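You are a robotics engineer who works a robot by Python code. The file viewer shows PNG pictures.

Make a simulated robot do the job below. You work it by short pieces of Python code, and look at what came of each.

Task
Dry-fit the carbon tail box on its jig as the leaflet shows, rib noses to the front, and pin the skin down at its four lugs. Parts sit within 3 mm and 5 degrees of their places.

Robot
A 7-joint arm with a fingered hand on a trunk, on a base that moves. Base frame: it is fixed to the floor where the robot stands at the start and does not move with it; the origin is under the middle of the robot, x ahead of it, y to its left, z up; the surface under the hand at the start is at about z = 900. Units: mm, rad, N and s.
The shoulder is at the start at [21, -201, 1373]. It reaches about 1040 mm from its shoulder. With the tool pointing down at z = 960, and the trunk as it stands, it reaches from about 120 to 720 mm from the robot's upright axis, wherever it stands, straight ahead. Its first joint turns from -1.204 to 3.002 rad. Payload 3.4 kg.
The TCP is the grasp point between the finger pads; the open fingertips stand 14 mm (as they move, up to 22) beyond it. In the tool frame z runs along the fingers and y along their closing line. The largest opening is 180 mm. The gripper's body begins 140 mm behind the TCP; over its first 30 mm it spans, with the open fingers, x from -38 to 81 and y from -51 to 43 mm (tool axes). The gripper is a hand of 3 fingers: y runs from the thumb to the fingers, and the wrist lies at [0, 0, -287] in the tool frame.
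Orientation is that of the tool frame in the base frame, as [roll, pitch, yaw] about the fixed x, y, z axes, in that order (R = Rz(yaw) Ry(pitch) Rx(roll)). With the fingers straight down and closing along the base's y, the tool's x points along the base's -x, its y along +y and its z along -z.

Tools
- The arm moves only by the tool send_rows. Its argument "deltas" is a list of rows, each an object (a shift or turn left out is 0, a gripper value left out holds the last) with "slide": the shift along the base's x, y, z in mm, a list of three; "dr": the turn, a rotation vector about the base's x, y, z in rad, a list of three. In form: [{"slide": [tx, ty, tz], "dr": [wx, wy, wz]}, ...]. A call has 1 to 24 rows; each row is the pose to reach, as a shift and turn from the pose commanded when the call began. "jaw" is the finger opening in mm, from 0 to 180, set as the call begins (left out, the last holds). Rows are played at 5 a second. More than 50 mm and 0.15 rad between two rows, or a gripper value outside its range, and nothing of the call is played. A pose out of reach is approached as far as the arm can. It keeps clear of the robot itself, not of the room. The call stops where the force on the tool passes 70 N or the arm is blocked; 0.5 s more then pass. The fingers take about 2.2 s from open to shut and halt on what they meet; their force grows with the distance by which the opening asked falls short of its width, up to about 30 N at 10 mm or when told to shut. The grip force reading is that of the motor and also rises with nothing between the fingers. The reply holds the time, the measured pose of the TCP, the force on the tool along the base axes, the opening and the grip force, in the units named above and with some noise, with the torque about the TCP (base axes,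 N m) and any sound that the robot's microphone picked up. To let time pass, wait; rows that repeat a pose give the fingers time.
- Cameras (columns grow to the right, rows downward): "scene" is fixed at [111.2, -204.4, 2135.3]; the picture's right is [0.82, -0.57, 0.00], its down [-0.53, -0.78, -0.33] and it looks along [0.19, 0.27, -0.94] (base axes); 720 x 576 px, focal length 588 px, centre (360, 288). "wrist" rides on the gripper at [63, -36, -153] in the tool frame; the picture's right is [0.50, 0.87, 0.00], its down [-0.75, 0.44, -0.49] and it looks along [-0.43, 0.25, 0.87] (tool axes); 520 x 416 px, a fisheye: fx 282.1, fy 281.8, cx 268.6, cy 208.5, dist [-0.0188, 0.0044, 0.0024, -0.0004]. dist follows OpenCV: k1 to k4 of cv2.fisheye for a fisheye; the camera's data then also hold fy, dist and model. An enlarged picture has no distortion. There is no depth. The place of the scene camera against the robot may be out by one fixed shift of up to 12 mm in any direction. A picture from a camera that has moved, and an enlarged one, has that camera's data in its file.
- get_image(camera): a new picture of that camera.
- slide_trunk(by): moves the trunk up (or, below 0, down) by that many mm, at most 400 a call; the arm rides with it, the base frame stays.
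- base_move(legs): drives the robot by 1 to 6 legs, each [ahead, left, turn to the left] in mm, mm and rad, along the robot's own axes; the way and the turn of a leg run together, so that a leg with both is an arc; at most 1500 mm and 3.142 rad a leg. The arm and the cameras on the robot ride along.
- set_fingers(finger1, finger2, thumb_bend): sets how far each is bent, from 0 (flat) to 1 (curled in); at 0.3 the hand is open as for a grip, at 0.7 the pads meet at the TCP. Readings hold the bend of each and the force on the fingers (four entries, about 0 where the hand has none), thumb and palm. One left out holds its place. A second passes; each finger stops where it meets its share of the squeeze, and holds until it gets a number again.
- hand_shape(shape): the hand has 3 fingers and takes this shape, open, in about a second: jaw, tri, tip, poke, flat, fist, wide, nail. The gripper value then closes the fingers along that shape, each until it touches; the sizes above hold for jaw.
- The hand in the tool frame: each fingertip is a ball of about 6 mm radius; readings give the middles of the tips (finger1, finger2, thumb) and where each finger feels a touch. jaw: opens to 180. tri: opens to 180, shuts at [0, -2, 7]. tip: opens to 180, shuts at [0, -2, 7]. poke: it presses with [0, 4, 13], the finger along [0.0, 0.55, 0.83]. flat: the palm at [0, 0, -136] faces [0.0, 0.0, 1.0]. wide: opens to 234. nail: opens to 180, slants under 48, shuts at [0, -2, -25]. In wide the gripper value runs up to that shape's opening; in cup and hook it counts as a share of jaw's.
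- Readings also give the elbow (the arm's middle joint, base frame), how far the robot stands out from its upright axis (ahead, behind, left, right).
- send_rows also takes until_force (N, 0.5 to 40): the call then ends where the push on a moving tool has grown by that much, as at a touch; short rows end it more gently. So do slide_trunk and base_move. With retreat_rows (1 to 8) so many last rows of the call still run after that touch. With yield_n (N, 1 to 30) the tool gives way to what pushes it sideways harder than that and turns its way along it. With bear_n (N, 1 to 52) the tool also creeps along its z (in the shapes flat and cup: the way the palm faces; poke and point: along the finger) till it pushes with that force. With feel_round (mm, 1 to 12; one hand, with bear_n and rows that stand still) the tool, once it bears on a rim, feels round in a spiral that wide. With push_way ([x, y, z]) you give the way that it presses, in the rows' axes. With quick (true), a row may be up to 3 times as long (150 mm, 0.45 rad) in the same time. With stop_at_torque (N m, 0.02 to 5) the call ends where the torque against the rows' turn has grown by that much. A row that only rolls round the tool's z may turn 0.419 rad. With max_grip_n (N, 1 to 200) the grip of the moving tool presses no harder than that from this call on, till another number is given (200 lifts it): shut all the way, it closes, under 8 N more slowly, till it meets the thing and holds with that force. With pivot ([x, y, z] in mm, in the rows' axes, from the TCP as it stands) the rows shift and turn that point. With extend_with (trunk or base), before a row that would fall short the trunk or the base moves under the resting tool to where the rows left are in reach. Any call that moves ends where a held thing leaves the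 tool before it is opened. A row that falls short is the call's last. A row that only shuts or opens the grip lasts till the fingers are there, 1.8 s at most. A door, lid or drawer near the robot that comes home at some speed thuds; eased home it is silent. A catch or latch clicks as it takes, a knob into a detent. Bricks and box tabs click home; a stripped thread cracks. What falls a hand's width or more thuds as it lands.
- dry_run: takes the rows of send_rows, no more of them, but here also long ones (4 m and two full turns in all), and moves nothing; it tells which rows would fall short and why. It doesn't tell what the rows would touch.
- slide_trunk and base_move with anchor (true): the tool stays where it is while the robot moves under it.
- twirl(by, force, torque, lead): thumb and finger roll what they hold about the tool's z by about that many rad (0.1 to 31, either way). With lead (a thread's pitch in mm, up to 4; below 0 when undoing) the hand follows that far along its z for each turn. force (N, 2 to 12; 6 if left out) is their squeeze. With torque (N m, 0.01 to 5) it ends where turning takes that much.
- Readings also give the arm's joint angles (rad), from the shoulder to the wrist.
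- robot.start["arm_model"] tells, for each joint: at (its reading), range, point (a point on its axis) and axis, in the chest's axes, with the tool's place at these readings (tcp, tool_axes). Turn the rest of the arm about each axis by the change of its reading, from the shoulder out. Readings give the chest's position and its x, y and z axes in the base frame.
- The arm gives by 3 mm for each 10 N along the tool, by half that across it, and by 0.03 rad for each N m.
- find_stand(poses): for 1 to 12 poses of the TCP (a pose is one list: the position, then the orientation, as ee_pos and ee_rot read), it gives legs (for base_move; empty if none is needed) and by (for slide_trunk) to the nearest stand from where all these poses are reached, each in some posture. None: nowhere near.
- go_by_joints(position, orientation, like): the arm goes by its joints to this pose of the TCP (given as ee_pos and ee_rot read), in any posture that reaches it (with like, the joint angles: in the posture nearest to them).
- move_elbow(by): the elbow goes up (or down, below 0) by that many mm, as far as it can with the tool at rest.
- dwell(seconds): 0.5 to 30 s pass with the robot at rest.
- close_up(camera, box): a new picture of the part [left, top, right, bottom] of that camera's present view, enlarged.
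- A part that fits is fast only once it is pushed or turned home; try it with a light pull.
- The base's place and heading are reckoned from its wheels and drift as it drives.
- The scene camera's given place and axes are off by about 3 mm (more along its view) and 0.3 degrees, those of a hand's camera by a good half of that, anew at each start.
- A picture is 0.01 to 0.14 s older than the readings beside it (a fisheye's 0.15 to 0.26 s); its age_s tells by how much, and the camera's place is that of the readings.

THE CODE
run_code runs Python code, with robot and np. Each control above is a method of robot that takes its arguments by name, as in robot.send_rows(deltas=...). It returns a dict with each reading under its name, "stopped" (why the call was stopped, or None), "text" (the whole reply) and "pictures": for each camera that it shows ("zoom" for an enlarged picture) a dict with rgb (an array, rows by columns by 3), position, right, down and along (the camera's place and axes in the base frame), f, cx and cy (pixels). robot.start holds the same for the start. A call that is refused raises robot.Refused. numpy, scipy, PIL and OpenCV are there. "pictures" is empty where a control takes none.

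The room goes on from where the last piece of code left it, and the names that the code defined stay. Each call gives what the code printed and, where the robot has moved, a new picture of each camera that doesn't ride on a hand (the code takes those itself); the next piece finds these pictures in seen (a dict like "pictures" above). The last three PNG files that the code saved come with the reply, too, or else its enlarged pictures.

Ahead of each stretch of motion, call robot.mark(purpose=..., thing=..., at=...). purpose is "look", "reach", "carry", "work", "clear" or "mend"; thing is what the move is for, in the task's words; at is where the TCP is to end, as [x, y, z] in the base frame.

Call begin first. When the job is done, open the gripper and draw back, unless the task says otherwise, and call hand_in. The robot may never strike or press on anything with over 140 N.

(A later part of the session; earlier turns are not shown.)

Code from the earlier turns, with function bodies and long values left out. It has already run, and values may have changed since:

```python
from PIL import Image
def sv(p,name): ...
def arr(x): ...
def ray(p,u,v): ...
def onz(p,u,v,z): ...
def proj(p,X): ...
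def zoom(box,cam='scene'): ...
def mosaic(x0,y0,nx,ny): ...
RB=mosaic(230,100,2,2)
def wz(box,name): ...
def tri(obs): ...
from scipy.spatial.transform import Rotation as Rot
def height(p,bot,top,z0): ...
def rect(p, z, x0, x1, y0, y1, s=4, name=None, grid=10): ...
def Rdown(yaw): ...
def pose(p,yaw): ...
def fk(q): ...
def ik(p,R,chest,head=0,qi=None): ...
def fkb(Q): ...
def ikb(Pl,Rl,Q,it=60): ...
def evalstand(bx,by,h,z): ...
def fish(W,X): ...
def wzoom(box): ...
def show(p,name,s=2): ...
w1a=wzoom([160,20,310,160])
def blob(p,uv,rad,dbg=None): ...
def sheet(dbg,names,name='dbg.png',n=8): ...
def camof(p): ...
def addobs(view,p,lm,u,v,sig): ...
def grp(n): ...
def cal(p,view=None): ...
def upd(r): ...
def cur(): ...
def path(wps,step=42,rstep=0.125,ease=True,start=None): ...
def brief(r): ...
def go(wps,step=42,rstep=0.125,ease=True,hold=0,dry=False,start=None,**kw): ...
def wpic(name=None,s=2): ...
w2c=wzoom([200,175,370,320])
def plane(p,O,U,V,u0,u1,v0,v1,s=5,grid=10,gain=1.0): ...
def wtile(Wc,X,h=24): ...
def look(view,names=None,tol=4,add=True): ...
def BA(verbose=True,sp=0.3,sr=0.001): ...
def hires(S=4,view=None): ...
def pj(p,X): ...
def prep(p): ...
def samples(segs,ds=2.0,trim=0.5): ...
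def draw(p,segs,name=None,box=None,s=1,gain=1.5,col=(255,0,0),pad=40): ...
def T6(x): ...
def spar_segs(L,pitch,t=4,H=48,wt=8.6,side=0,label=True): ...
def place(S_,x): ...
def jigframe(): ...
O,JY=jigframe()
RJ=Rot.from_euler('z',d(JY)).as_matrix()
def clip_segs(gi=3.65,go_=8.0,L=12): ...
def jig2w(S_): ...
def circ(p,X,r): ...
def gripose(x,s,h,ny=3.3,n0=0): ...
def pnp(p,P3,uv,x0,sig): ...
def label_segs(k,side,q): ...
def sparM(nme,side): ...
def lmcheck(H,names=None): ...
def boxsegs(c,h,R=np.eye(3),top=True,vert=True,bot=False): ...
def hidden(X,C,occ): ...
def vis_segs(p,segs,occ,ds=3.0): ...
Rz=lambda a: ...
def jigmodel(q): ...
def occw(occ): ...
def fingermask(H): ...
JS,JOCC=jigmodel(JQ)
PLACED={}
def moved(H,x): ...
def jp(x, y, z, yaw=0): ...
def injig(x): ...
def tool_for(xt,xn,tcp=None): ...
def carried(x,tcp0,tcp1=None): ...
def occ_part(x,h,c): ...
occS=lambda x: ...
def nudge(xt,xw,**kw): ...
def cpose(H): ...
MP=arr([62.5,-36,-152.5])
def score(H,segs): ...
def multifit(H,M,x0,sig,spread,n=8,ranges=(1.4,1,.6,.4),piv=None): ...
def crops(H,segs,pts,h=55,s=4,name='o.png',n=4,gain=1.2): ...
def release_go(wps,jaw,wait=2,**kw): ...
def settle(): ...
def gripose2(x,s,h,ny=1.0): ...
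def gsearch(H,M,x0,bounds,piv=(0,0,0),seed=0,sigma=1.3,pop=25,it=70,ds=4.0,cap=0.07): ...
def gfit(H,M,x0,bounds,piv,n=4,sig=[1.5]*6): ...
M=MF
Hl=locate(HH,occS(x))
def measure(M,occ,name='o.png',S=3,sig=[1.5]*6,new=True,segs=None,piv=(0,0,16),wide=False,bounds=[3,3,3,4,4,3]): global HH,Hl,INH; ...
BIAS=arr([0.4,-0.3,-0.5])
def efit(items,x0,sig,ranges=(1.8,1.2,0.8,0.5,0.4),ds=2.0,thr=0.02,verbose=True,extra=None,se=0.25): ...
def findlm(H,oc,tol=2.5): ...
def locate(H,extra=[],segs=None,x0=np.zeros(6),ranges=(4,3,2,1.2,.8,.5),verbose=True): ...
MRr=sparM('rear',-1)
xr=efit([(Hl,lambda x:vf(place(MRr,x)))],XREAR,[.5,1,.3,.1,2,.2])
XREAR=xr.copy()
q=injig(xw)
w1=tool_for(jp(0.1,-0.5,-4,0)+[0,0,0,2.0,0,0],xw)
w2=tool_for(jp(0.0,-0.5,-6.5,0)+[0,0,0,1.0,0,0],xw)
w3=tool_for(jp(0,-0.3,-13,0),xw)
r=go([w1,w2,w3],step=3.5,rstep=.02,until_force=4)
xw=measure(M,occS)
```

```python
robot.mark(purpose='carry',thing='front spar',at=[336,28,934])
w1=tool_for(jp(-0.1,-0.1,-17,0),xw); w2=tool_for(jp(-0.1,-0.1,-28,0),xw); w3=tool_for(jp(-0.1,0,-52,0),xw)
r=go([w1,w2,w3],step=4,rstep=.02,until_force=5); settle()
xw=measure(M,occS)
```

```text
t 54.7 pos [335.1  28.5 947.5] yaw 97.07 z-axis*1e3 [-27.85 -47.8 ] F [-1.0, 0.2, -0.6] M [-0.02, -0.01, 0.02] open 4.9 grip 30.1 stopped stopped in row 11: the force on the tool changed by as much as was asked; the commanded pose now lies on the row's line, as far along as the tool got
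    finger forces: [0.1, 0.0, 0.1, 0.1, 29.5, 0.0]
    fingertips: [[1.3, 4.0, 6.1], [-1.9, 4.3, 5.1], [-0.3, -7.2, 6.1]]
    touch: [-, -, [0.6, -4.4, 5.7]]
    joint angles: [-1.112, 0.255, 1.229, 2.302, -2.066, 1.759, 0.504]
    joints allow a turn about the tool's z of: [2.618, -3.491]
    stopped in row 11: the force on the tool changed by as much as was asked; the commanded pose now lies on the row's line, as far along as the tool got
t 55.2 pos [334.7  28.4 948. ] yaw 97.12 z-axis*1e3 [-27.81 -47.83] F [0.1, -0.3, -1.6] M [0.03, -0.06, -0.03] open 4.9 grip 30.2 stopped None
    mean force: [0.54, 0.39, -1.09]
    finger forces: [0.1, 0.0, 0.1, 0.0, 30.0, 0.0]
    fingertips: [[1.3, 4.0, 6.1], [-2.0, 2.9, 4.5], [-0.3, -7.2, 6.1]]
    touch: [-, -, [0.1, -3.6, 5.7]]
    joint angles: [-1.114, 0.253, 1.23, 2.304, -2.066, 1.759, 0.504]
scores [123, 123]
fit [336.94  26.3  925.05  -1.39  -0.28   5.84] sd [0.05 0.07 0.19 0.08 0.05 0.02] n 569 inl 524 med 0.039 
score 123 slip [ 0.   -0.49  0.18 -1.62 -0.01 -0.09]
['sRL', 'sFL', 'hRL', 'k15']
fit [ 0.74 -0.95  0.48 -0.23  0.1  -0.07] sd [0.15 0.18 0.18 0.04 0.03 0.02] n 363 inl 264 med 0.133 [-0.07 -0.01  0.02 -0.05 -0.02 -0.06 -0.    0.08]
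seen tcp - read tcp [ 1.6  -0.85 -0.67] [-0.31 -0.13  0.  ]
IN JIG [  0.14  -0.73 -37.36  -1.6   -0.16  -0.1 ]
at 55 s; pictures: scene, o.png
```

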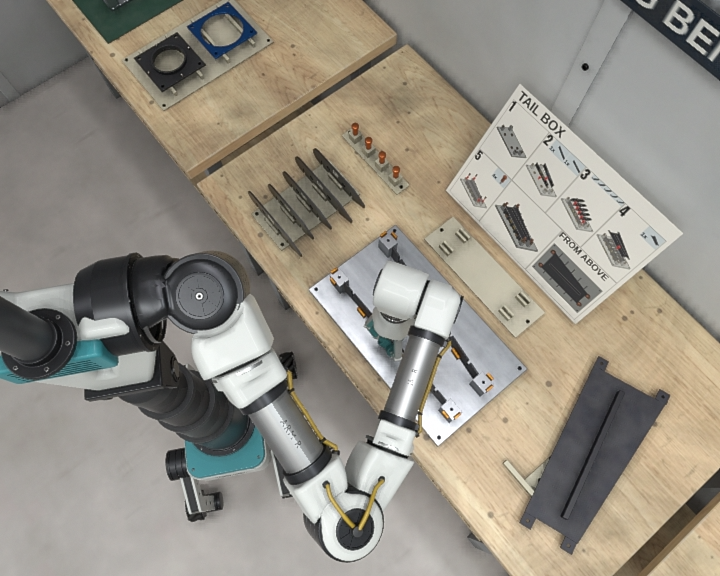

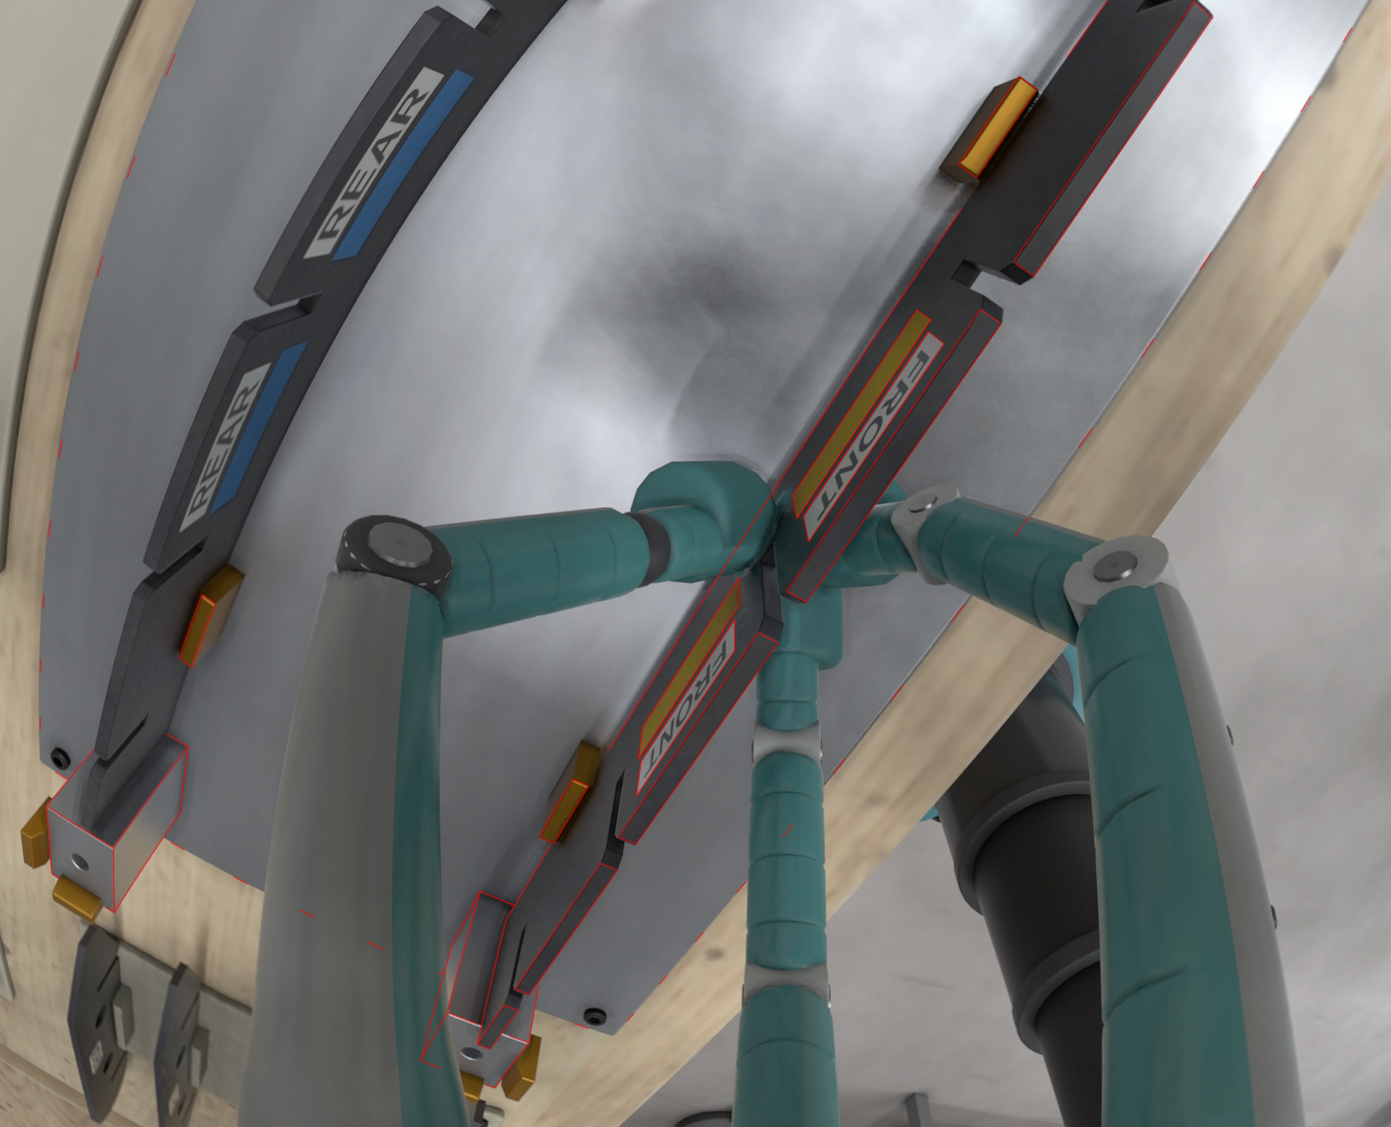

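```python
robot.mark(purpose='mend',thing='front spar',at=[335,28,934])
w1=tool_for(jp(0.0,-0.1,-37,0)+[0,0,0,0.2,0,0],xw); w3=tool_for(jp(0,-0.1,-51.5,0)+[0,0,0,0.2,0,0],xw)
rows=path([w1],rstep=.015,ease=False); p1=cur()
n=7; a_=arr(rows[-1]['slide']); b_=w3[0]-p1[0]
rows+=[dict(slide=(a_+(b_-a_)*k/n).round(2).tolist(),dr=rows[-1]['dr']) for k in range(0,n+1)]
r=upd(robot.send_rows(deltas=rows,until_force=5)); brief(r); settle()
xw=measure(M,occS)
```

```text
t 57.8 pos [335.4  29.3 936.4] yaw 97.23 z-axis*1e3 [-35.51 -18.63] F [0.1, -0.2, 1.0] M [0.0, -0.01, 0.0] open 4.9 grip 29.8 stopped None
    finger forces: [0.0, 0.0, 0.0, 0.0, 29.8, 0.0]
    fingertips: [[1.3, 4.0, 6.1], [-2.2, 3.7, 4.7], [-0.3, -7.2, 6.1]]
    touch: [-, -, [-0.2, -4.1, 6.1]]
    joint angles: [-1.052, 0.206, 1.232, 2.278, -2.096, 1.775, 0.435]
    joints allow a turn about the tool's z of: [2.793, -3.491]
t 58.3 pos [335.3  29.  936.3] yaw 97.23 z-axis*1e3 [-35.51 -18.63] F [0.7, 0.2, 0.5] M [0.04, -0.02, 0.0] open 4.9 grip 30.1 stopped None
    mean force: [0.5, 1.1, 0.61]
    finger forces: [0.0, 0.0, 0.1, 0.1, 30.0, 0.0]
    fingertips: [[1.2, 3.0, 6.2], [-2.3, 3.0, 5.2], [-0.3, -7.2, 6.1]]
    touch: [-, -, [0.1, -3.8, 6.1]]
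    joint angles: [-1.054, 0.204, 1.234, 2.276, -2.094, 1.773, 0.431]
score 120 slip [ 0.14  0.09 -0.11 -0.13 -0.26  0.  ]
['sRL', 'sFL', 'k15']
fit [-0.46  1.27 -0.69 -0.27  0.    0.08] sd [0.14 0.16 0.18 0.04 0.03 0.02] n 352 inl 254 med 0.129 [-0.08 -0.04  0.   -0.05  0.02  0.11]
seen tcp - read tcp [ 0.7  -1.32 -0.43] [-0.33 -0.2  -0.02]
IN JIG [ -0.08   0.15 -49.02  -0.04  -0.22  -0.07]
at 58 s; pictures: scene, o.png
```

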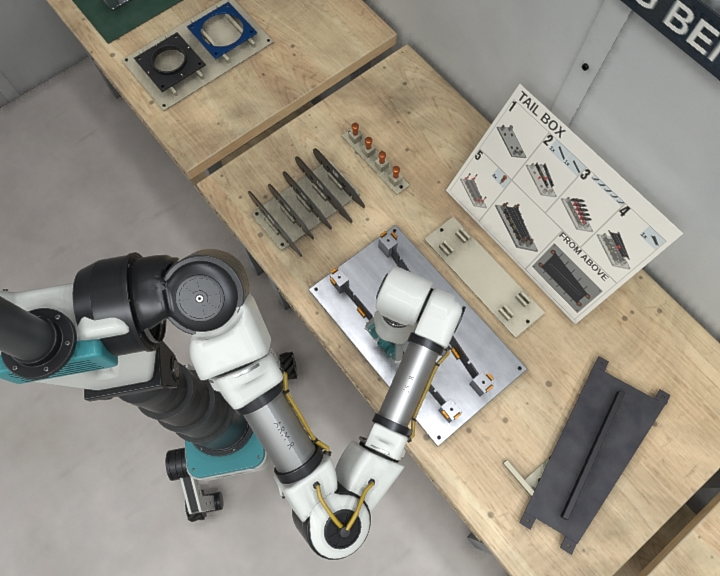

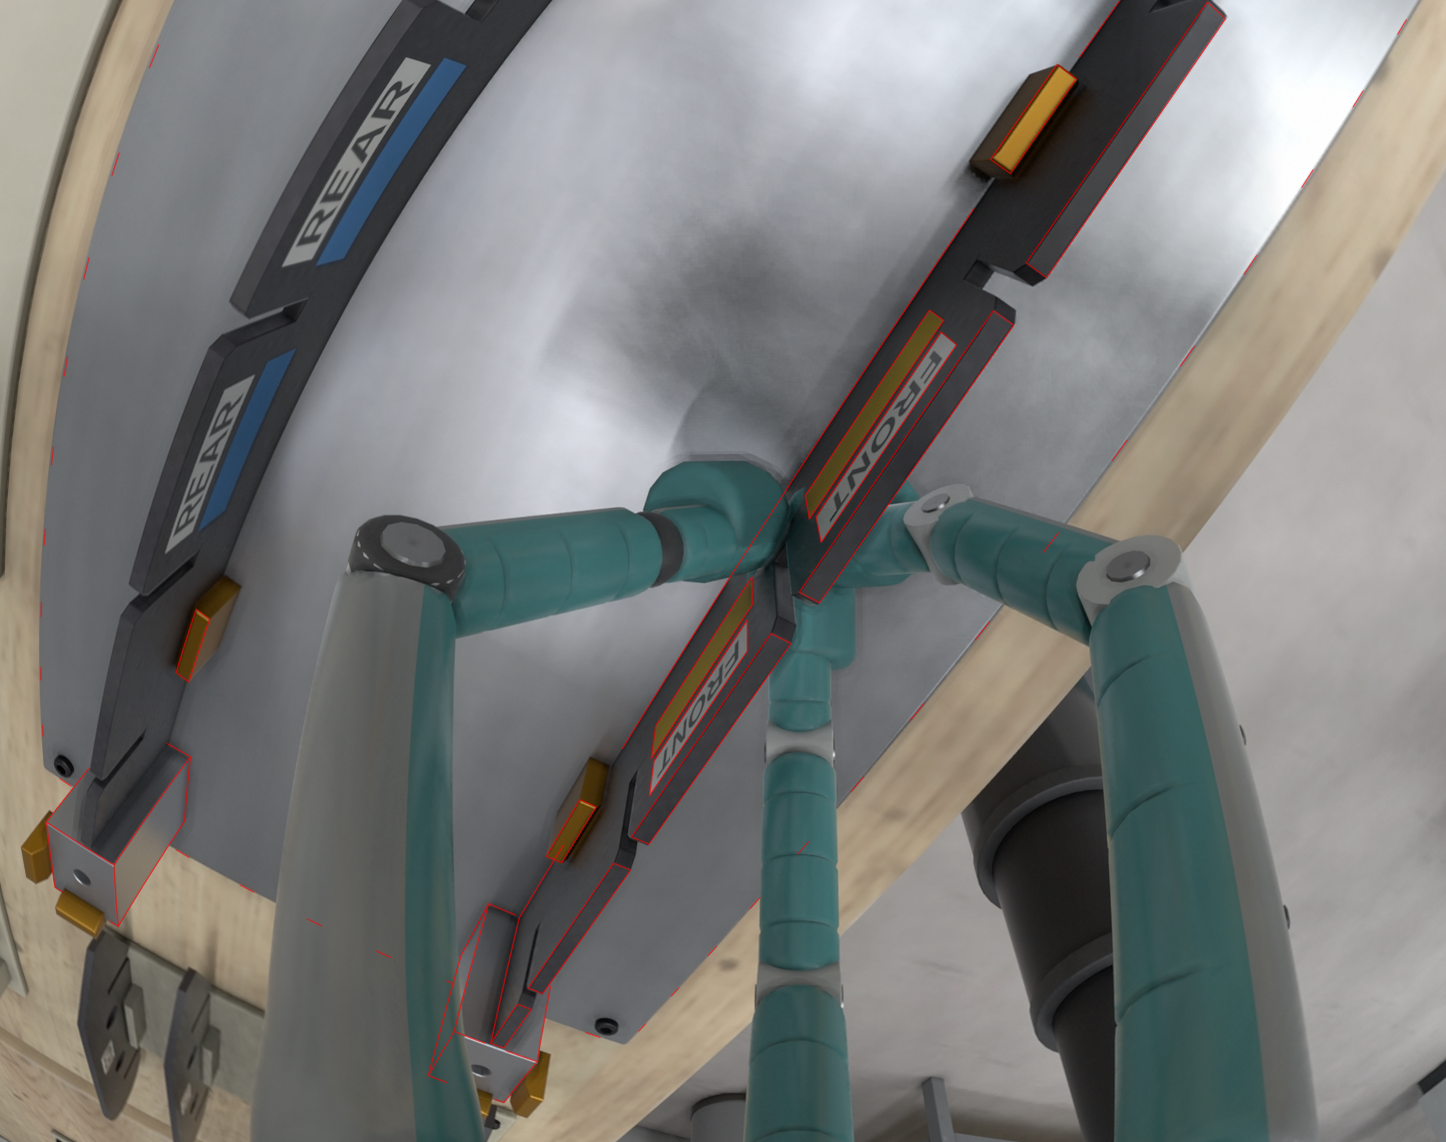

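```python
XFRONT=xw.copy(); PLACED['front']=(place(M,xw),occS(xw))
RBc=cal(RB); a1=cal(w1a,'V1'); c2=cal(w2c,'V2')
# tail tips (top corners) in the scene and in the first wrist view
T={'R2':((430,929),(873,185)),'R5':((501,822),(688,262)),'R4':((607,763),(505,229)),'R1':((731,726),(313,138)),'R3':((808,634),(133,189))}
TT={}
for n,(s_,w_) in T.items(): X,e=tri([(RBc,*s_),(a1,w_[0]/2,w_[1]/2)]); TT[n]=X; print(n,X,e,RJ.T@(X-O))
ims=[]
for n in ['R1','R2','R3','R4','R5']:
    q=RJ.T@(TT[n]-O); c_=O+RJ@[q[0]-2,380,905-O[2]]
    ims.append(plane(RBc,c_,-RJ[:,1],[0,0,1],-125,125,-10,65,5,gain=1.8))
Image.fromarray(np.vstack(ims)).save('face.png')
```

```text
R2 [282.05 302.14 934.  ] [0.36 0.36] [-26.54 280.91 -28.77]
R5 [326.12 324.05 935.27] [0.38 0.38] [ 19.54 298.21 -27.49]
R4 [372.26 323.19 934.76] [0.06 0.06] [ 65.35 292.62 -28.  ]
R1 [419.63 310.86 934.62] [0.25 0.25] [111.21 275.5  -28.14]
R3 [464.27 326.99 935.39] [0.08 0.08] [157.27 286.98 -27.37]
at 58 s; pictures: face.png
```

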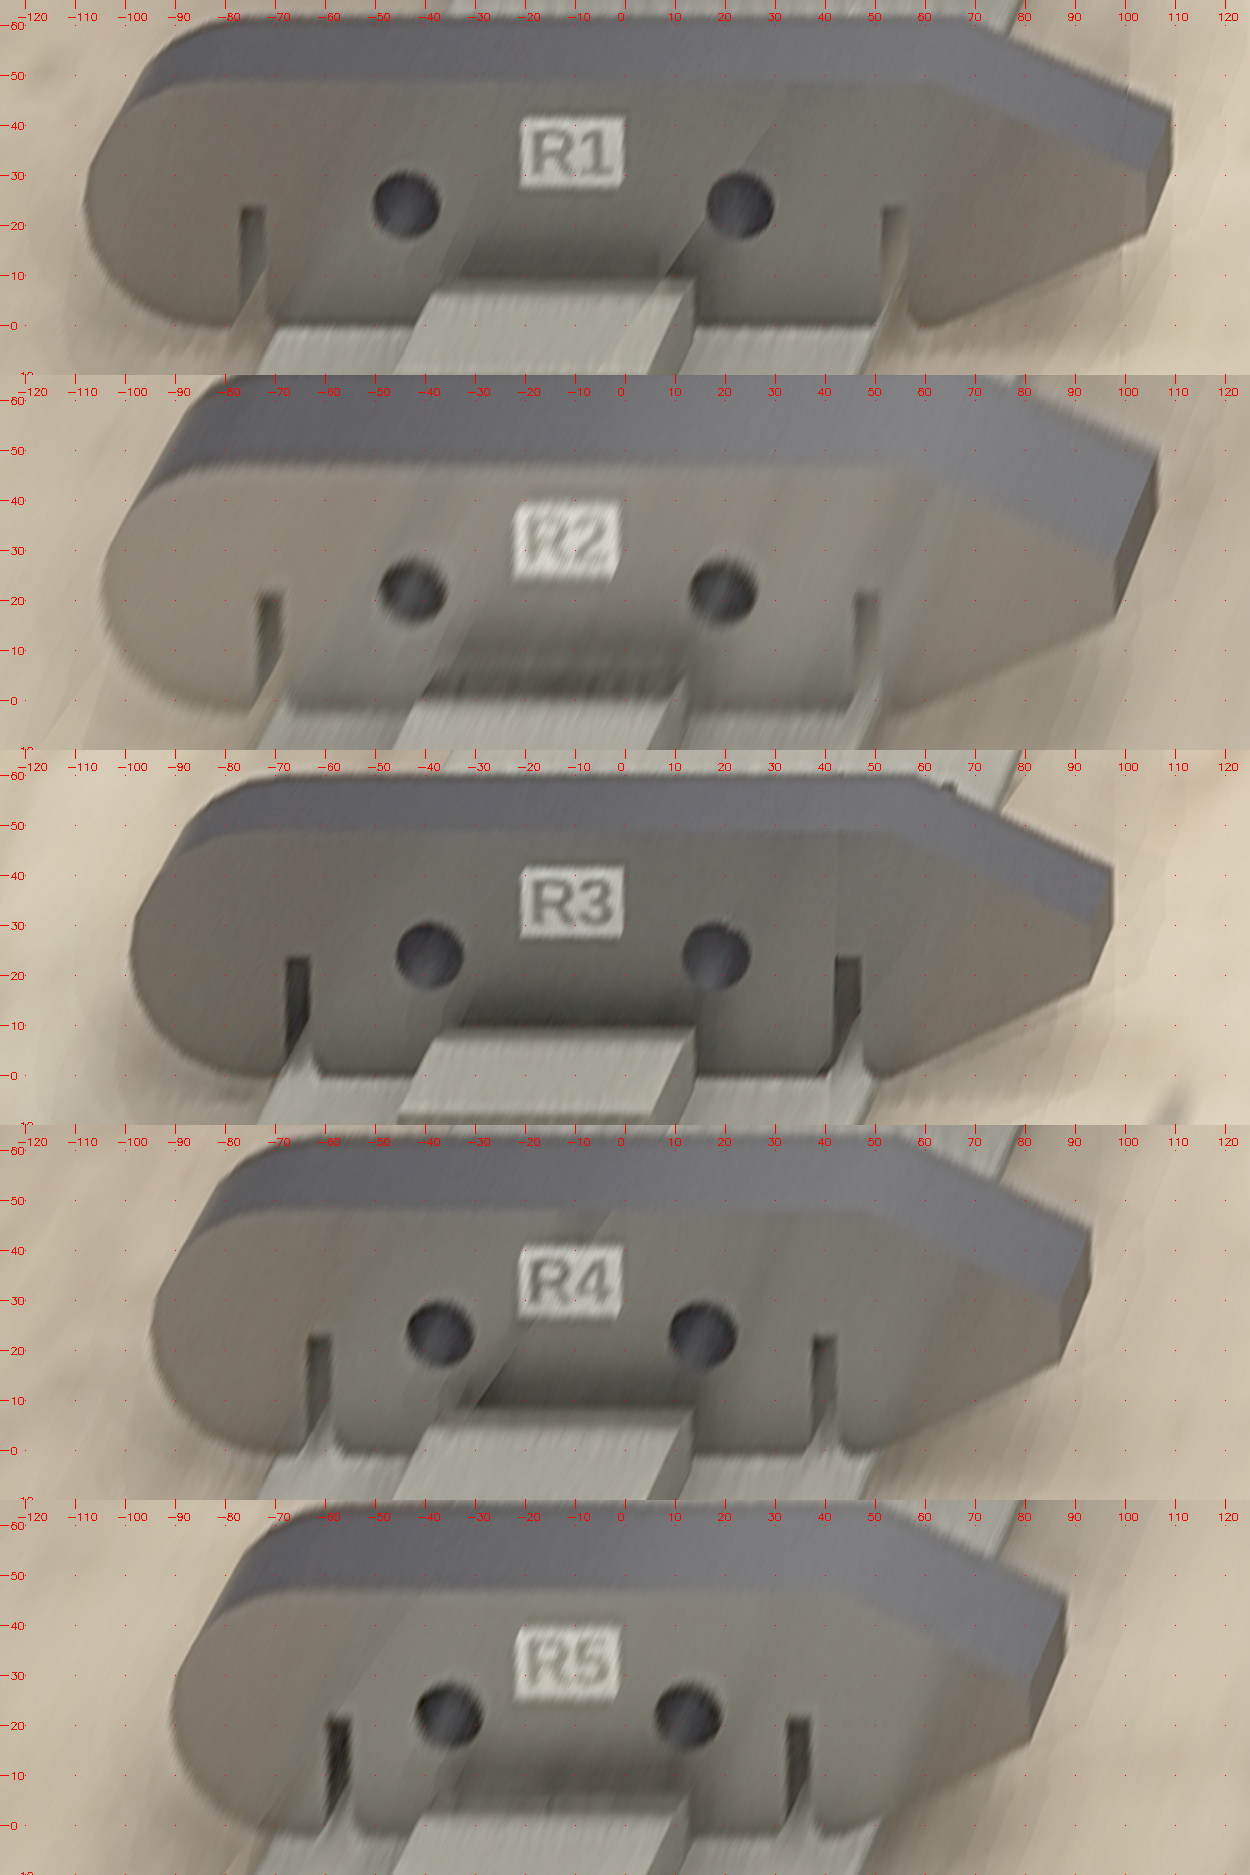

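```python
DK={f'R{k+1}':110+0.14054*(130-65*k) for k in range(5)}; YK={f'R{k+1}':130-65*k for k in range(5)}
def rib_segs(D,side,q=None):
    na,nb,ta,tb,th,sw,cw,ch,lw,l0,l1,hr,hp=RQ if q is None else q; H=49;t=2; S_=[]
    ang=np.linspace(0,np.pi,9); nose=[(D/2+na+nb*np.sin(a_),H/2+H/2*np.cos(a_)) for a_ in ang]
    top=[(-D/2-ta-tb,H/2+th/2),(-D/2-ta,H)]+nose[:5]
    for n in(-t,t): S_+=[[(n,*a_),(n,*b_)] for a_,b_ in zip(top[:-1],top[1:])]
    S_+=[[(-t,*top[0]),(t,*top[0])],[(-t,*top[1]),(t,*top[1])]]
    if side:
        n=side*t; pl=lambda P_:[[(n,*a_),(n,*b_)] for a_,b_ in zip(P_[:-1],P_[1:])]
        slot=lambda c_:[(c_+sw/2+cw,0),(c_+sw/2,ch),(c_+sw/2,H/2),(c_-sw/2,H/2),(c_-sw/2,ch),(c_-sw/2-cw,0)]
        S_+=pl(nose[4:]+slot(D/2)+slot(-D/2)+[(-D/2-ta,0),(-D/2-ta-tb,H/2-th/2),top[0]])
        S_+=pl([(-lw/2,l0),(lw/2,l0),(lw/2,l1),(-lw/2,l1),(-lw/2,l0)])
        for c_ in(-hp*D,hp*D): S_+=pl([(c_+hr*np.cos(a_),H/2+hr*np.sin(a_)) for a_ in np.linspace(0,2*np.pi,11)])
    return arr(S_)
RQ=arr([7,27,8,42,12,4.9,2,3,21,28,42,7,0.26])
RX={}
for n in DK:
    q=RJ.T@(TT[n]-O); x0=np.r_[O+RJ@[q[0],q[1]+DK[n]/2+50,905-O[2]],0,0,JY]
    fS=lambda x:place(rib_segs(DK[n],-1),x); fW=lambda x:place(rib_segs(DK[n],0),x)
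    RX[n]=efit([(RBc,fS),(a1,fW),(c2,fW)],x0,[1.5,1.5,.5,.2,1.5,.7],ranges=(1.5,1,.6,.4))
its=[]
for n in DK:
    its+=[(RBc,(lambda n:lambda q:place(rib_segs(DK[n],-1,q),RX[n]))(n)),(a1,(lambda n:lambda q:place(rib_segs(DK[n],0,q),RX[n]))(n))]
RQ=efit(its,RQ,[1.5,1.5,1,1,1,.3,.5,.5,1,1,1,.5,.01],ranges=(1,.6,.4))
draw(RBc,np.concatenate([place(rib_segs(DK[n],-1),RX[n]) for n in DK]),'o.png',s=1.8);
draw(c2,np.concatenate([place(rib_segs(DK[n],0),RX[n]) for n in DK]),'o2.png',s=2.2);
```

```text
fit [407.74 424.96 904.73   0.03   0.24   5.85] sd [0.04 0.06 0.07 0.06 0.05 0.01] n 881 inl 753 med 0.093 
fit [270.39 410.95 904.61   0.15   0.09   5.9 ] sd [0.03 0.07 0.05 0.05 0.05 0.01] n 908 inl 779 med 0.092 
fit [453.53 429.84 904.66   0.05   0.3    5.86] sd [0.05 0.08 0.09 0.08 0.05 0.02] n 842 inl 679 med 0.128 
fit [362.07 420.57 904.19   0.06   0.13   5.85] sd [0.04 0.08 0.14 0.09 0.05 0.02] n 657 inl 584 med 0.087 
fit [316.18 415.71 904.66   0.06   0.08   5.87] sd [0.04 0.08 0.06 0.08 0.06 0.02] n 802 inl 588 med 0.105 
fit [ 7.92 25.97  8.08 41.46 11.25  5.    2.15  2.95 20.78 27.78 41.85  6.79  0.26] sd [0.32 0.36 0.15 0.2  0.27 0.11 0.17 0.22 0.21 0.16 0.16 0.05 0.  ] n 3248 inl 2772 med 0.088
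at 58 s; pictures: o.png, o2.png
```

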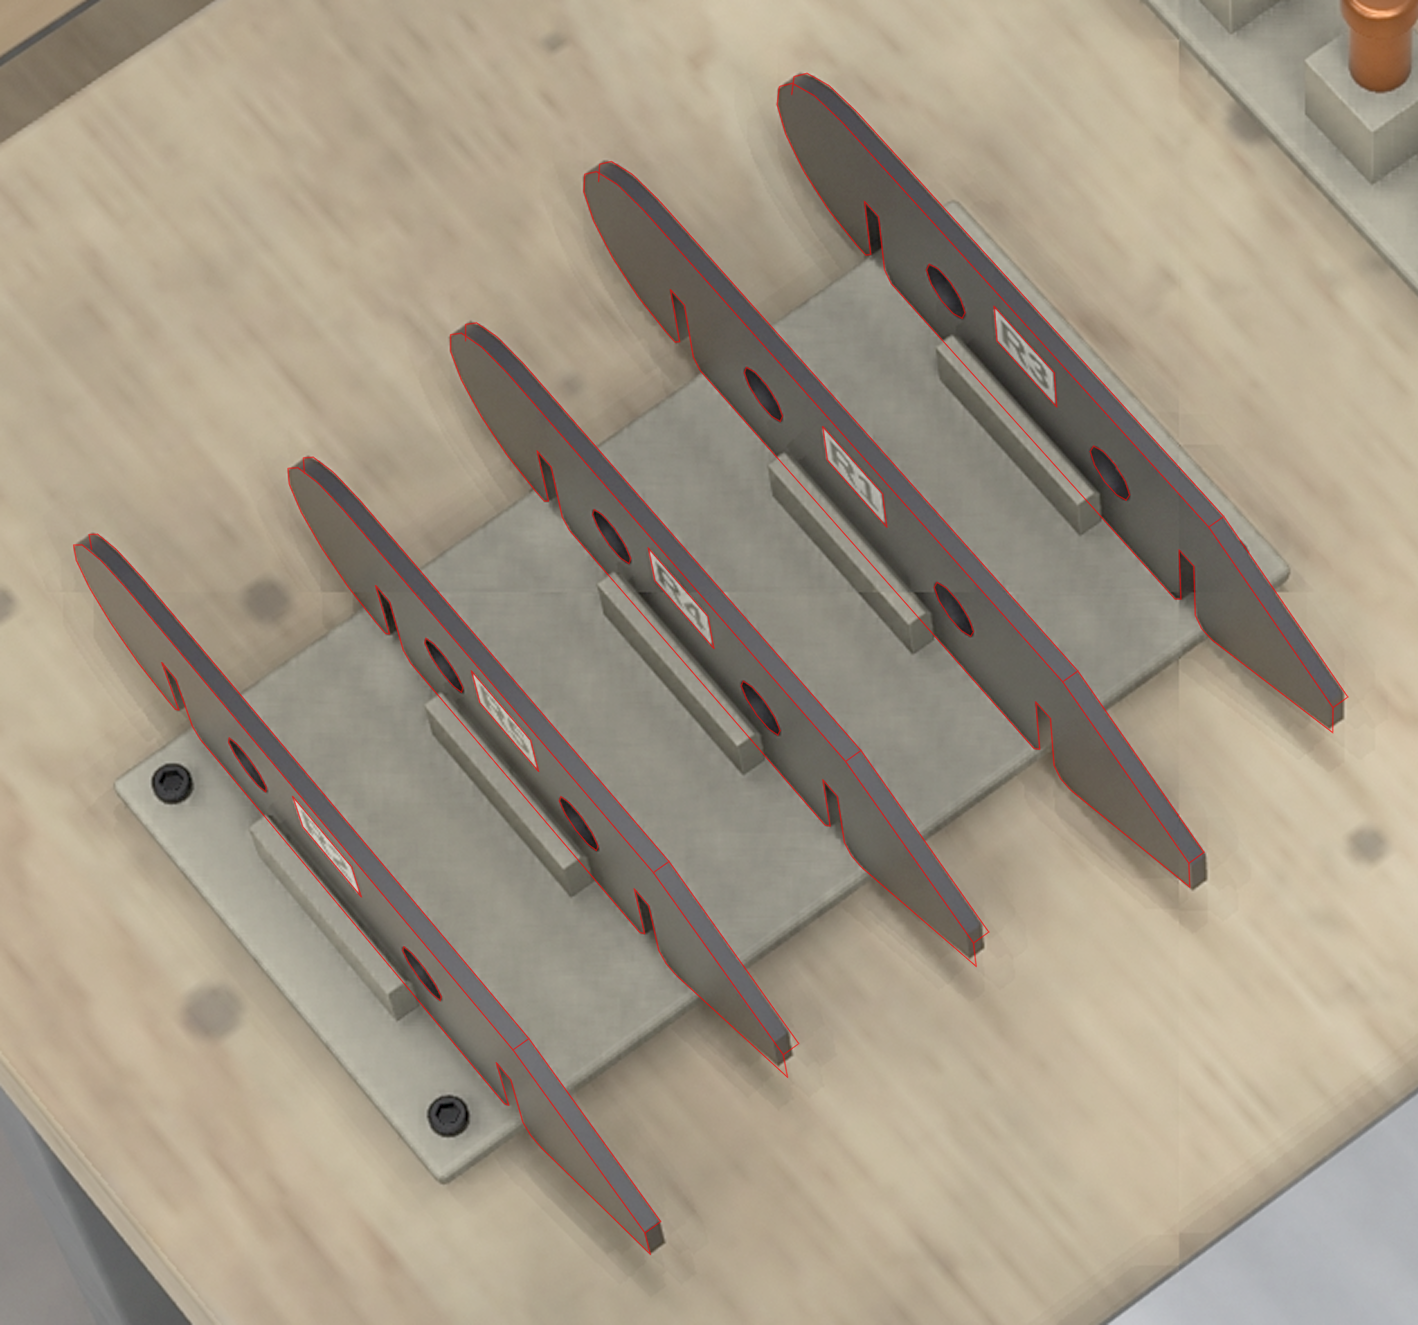

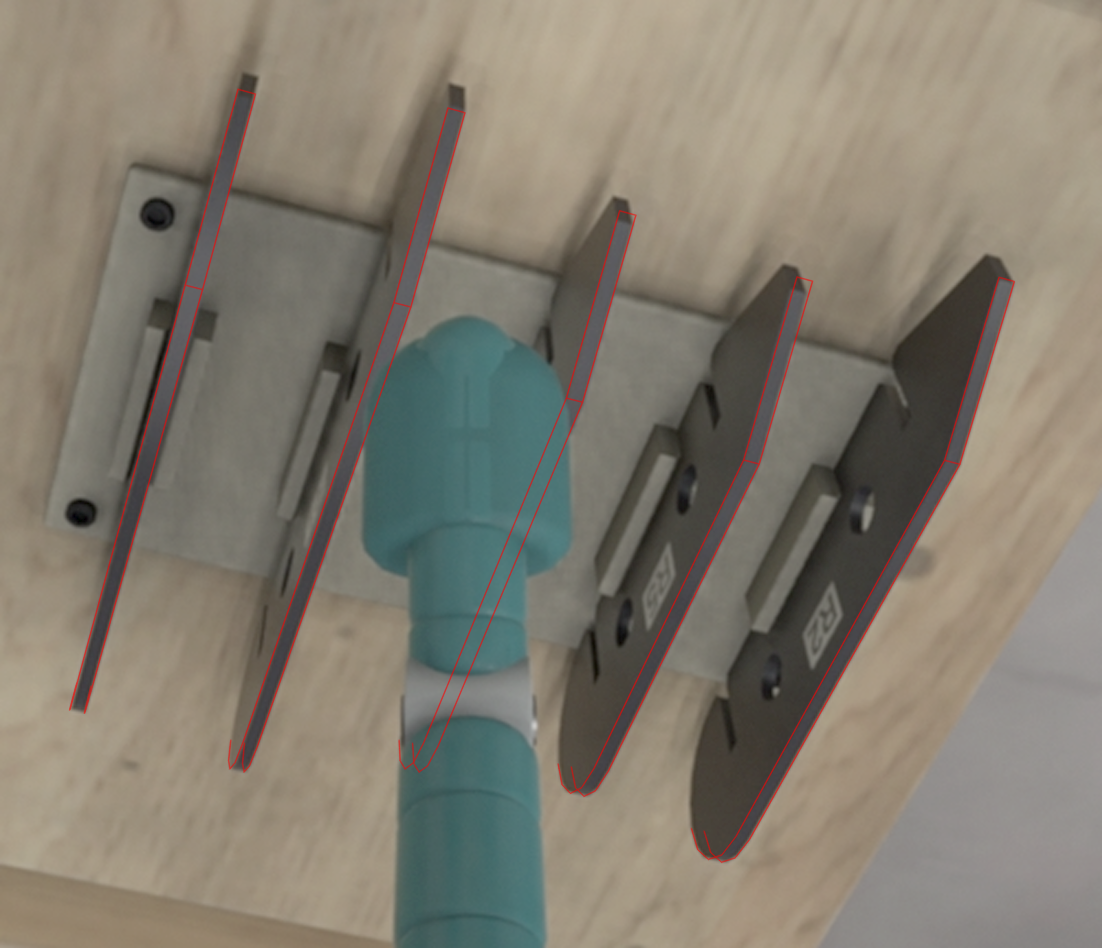

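```python
RQS={}
for k,n in enumerate(DK):
    def qq(x): q=RQ.copy(); q[3]=x[6]; q[4]=x[7]; return q
    x=efit([(RBc,lambda x:place(rib_segs(DK[n],-1,qq(x)),x)),(a1,lambda x:place(rib_segs(DK[n],0,qq(x)),x)),(c2,lambda x:place(rib_segs(DK[n],0,qq(x)),x))],np.r_[RX[n],42-k,12],[1.5,1.5,.5,.2,1.5,.7,1,.3],ranges=(1,.6,.4))
    RX[n]=x[:6]; RQS[n]=qq(x)
def ribgrip(n,x=None): 
    x=RX[n] if x is None else x
    return gripose(x,-2.0,39,ny=1.0)
def ribplace(n,z=-49): return jp(DK[n]/2,YK[n],z,90)
p,R=cur(); gp,gR=ribgrip('R1')
def drypose(wps):
    p0,R0=cur(); rows=[dict(slide=(arr(p)-p0).tolist(),dr=Rot.from_matrix(R@R0.T).as_rotvec().tolist()) for p,R in wps]
    print(robot.dry_run(deltas=rows)['text'])
wp=[(p+[0,0,60],R),(gp*.5+p*.5+[0,0,70],gR),(gp+[0,0,50],gR),(gp,gR)]
for n in ['R1','R2','R3']:
    gp,gR=ribgrip(n); tp,tR=tool_for(ribplace(n),RX[n],(gp,gR))
    wp+=[(gp+[0,0,70],gR),(gp,gR),(gp+[0,0,80],gR),(tp+[0,0,70],tR),(tp,tR),(tp+[0,0,60],tR)]
drypose(wp)
wp=wp[:3]
for n in ['R4','R5']:
    gp,gR=ribgrip(n); tp,tR=tool_for(ribplace(n),RX[n],(gp,gR))
    wp+=[(gp+[0,0,70],gR),(gp,gR),(gp+[0,0,80],gR),(tp+[0,0,70],tR),(tp,tR),(tp+[0,0,60],tR)]
drypose(wp)
```

```text
fit [407.75 425.01 904.65  -0.01   0.22   5.86  42.43  11.99] sd [0.04 0.07 0.07 0.06 0.05 0.01 0.1  0.24] n 877 inl 753 med 0.085 
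fit [270.39 410.82 904.63   0.16   0.11   5.9   41.12  11.83] sd [0.03 0.07 0.05 0.05 0.05 0.01 0.17 0.24] n 900 inl 787 med 0.081 
fit [453.5  429.77 904.71   0.07   0.33   5.88  40.2   11.91] sd [0.04 0.07 0.09 0.07 0.05 0.02 0.11 0.22] n 837 inl 724 med 0.101 
fit [362.03 420.43 904.31  -0.06   0.14   5.84  39.33  11.98] sd [0.04 0.08 0.13 0.09 0.05 0.02 0.12 0.25] n 655 inl 585 med 0.067 
fit [316.2  415.58 904.63   0.11   0.08   5.88  37.98  11.84] sd [0.04 0.07 0.05 0.06 0.05 0.02 0.14 0.25] n 791 inl 641 med 0.075 
every row is in reach
fingertips at the last pose, as now bent (base frame): [[395.0, 27.0, 1005.0], [392.0, 26.0, 1006.0], [393.0, 37.0, 1005.0]]
every row is in reach
fingertips at the last pose, as now bent (base frame): [[399.0, -104.0, 1005.0], [396.0, -104.0, 1006.0], [397.0, -94.0, 1005.0]]
at 58 s; pictures: scene
```

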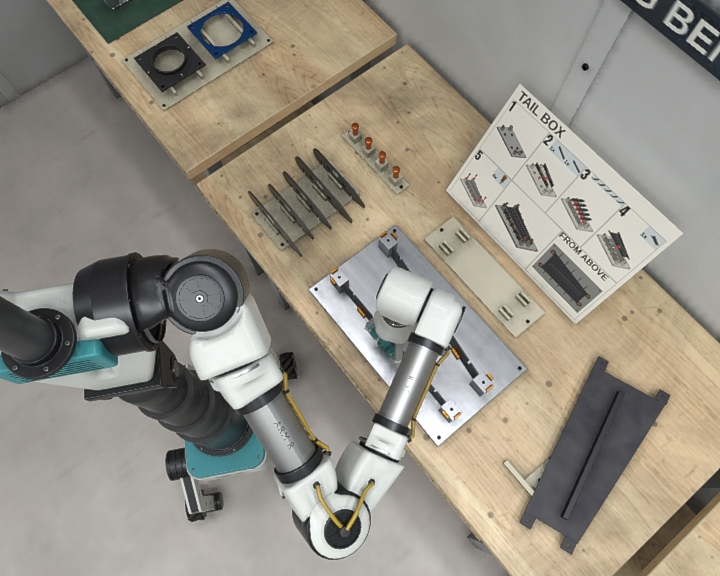

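```python
p,R=cur(); gp,gR=ribgrip('R1')
robot.mark(purpose='clear',thing='front spar',at=(p+[0,0,52]).round(1).tolist())
release_go([(p+[0,0,52],R)],26,step=24)
robot.mark(purpose='reach',thing='rib R1',at=gp.round(1).tolist())
p,R=cur(); mid=lambda f,z:np.r_[(p*(1-f)+gp*f)[:2],z]
r=go([(mid(.2,1008),gR),(mid(.85,1006),gR),(gp+[0,0,38],gR)]); settle()
H=fingermask(hires(S=3)); n='R1'
p,R=cur(); Hn=moved(H,np.r_[p+BIAS+R@MP-H['position'],0,0,0])
Mn=rib_segs(DK[n],1,RQS[n]); x=gfit(Hn,Mn,RX[n],[4,4,3,.6,1,.8],(0,0,25),n=2,sig=[2,2,2,.3,.5,.5]); print('offset seen',x-RX[n])
draw(Hn,np.concatenate([place(rib_segs(DK[k],1 if RX[k][0]<440 else -1,RQS[k]),RX[k]+np.r_[(x-RX[n])[:3],0,0,0]) for k in DK]),'o.png',s=1.1);
```

```text
t 60.9 pos [336.   28.8 985.8] yaw 97.12 z-axis*1e3 [-35.55 -18.56] F [-0.5, 0.2, 1.0] M [-0.03, -0.04, 0.01] open 26.6 grip 0.0 stopped None
    finger forces: [0.0, 0.0, 0.1, 0.0, 0.1, 0.0]
    fingertips: [[16.3, 9.4, 6.9], [-16.7, 9.5, 7.3], [0.1, -18.7, 6.8]]
    joint angles: [-1.075, 0.25, 1.358, 2.327, -1.979, 1.873, 0.482]
    joints allow a turn about the tool's z of: [2.618, -3.491]
t 64.8 pos [405.7 420.6 981.5] yaw 96.12 z-axis*1e3 [-0.7   0.93] F [0.3, -0.2, -0.8] M [0.02, 0.02, 0.01] open 26.7 grip 0.0 stopped None
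    finger forces: [0.0, 0.1, 0.1, 0.0, 0.1, 0.0]
    fingertips: [[16.3, 9.4, 6.9], [-16.7, 9.5, 7.3], [0.1, -18.7, 6.8]]
    joint angles: [-0.742, 1.902, 0.291, 1.909, -1.489, 1.044, 1.559]
    joints allow a turn about the tool's z of: [2.094, -4.538]
t 65.3 pos [405.7 420.7 981.6] yaw 96.12 z-axis*1e3 [-0.7   0.93] F [-0.2, -0.4, 0.1] M [0.0, 0.0, 0.01] open 26.7 grip 0.1 stopped None
    mean force: [0.49, -0.07, 0.09]
    finger forces: [0.0, 0.1, 0.0, 0.0, 0.0, 0.0]
    fingertips: [[16.3, 9.4, 6.9], [-16.7, 9.5, 7.3], [0.1, -18.7, 6.8]]
    joint angles: [-0.742, 1.902, 0.291, 1.909, -1.489, 1.045, 1.559]
scores [92, 92]
fit [409.68 424.52 903.16   0.15  -0.13   5.82] sd [0.05 0.08 0.21 0.16 0.06 0.03] n 452 inl 400 med 0.038 
offset seen [ 1.93 -0.49 -1.49  0.17 -0.34 -0.04]
at 65 s; pictures: scene, o.png
```

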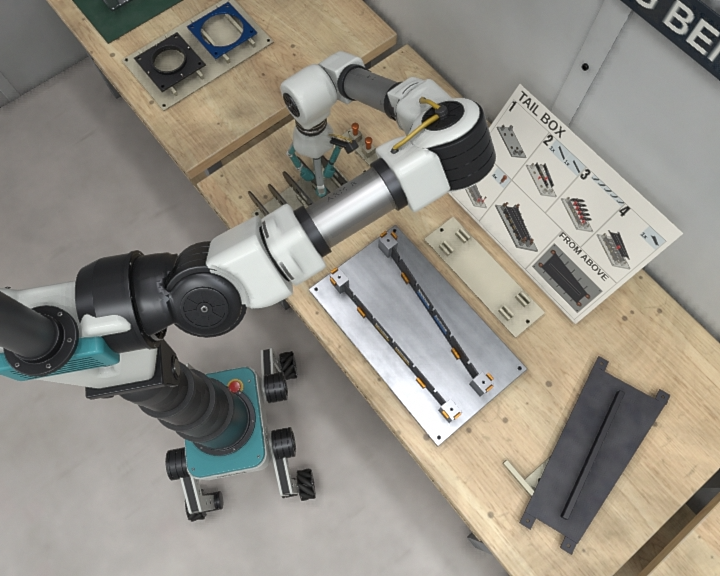

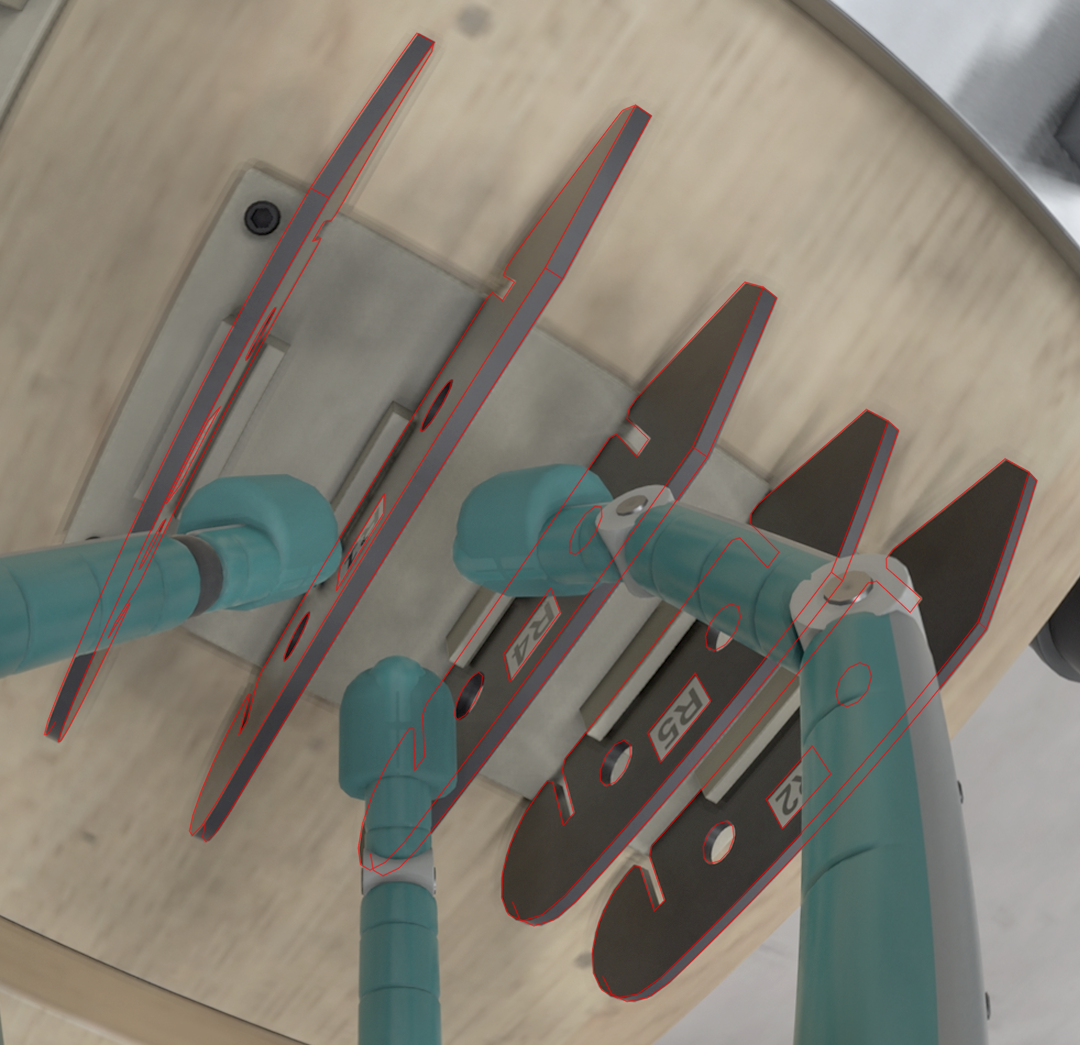

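```python
ROFF=(x-RX['R1'])[:3]
J2=cal(mosaic(300,190,2,3))
for nme,x0 in [('rear',XREAR),('front',XFRONT)]:
    Mm=sparM(nme,-1); vf=vis_segs(J2,place(Mm,x0),occw(JOCC))
    xx=efit([(J2,lambda x:vf(place(Mm,x)))],x0,[.4,1,.2,.05,2,.2],ranges=(1,.6,.4)); print(nme,injig(xx))
    if nme=='rear': XR2=xx
    else: XF2=xx
draw(J2,np.r_[place(sparM('rear',-1),XR2),place(sparM('front',-1),XF2)],'o.png',s=1.3,gain=1.2)
gp,gR=ribgrip('R1',RX['R1']+np.r_[ROFF,0,0,0]); print(gp)
r=go([(gp+[0,0,26],gR),(gp,gR)],step=12,until_force=4)
if r['stopped'] is None:
    r=upd(robot.send_rows(deltas=[{}]*3,jaw=0)); brief(r); G0=cur()
show(wzoom([170,70,370,300]),'w.png')
```

```text
fit [446.72  36.96 913.61  -0.13   0.07  -2.17] sd [0.05 0.06 0.19 0.04 0.04 0.01] n 686 inl 575 med 0.049 
rear [110.12   0.28 -49.15  -0.13   0.07  -8.05]
fit [336.92  25.19 913.69  -0.06  -0.03   5.86] sd [0.04 0.06 0.19 0.05 0.04 0.01] n 675 inl 515 med 0.057 
front [ -0.31  -0.2  -49.07  -0.06  -0.03  -0.02]
[409.03 422.46 942.16]
t 67.8 pos [409.8 423.  942.6] yaw 95.6 z-axis*1e3 [-2.38 -2.24] F [0.7, 0.1, 0.3] M [-0.02, -0.02, 0.02] open 26.7 grip 0.0 stopped None
    finger forces: [0.1, 0.0, 0.0, 0.0, 0.0, 0.0]
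    fingertips: [[16.3, 9.4, 6.9], [-16.7, 9.5, 7.3], [0.1, -18.7, 6.8]]
    joint angles: [-0.881, 1.955, 0.307, 1.857, -1.489, 0.925, 1.566]
    joints allow a turn about the tool's z of: [2.094, -4.538]
t 69.7 pos [409.6 423.1 941. ] yaw 95.6 z-axis*1e3 [-3.38 -2.34] F [-1.9, -0.8, -0.2] M [-0.01, 0.08, -0.02] open 5.1 grip 29.8 stopped None
    mean force: [-0.79, -0.07, 0.03]
    finger forces: [0.1, 0.1, 0.0, 0.0, 27.2, 0.0]
    fingertips: [[3.2, 3.0, 6.7], [-4.1, 4.2, 6.0], [-0.1, -6.2, 5.6]]
    touch: [-, -, [-0.4, -2.8, 4.6]]
    joint angles: [-0.883, 1.955, 0.307, 1.857, -1.487, 0.923, 1.566]
    joints allow a turn about the tool's z of: [2.094, -4.538]
at 70 s; pictures: scene, o.png, w.png
```

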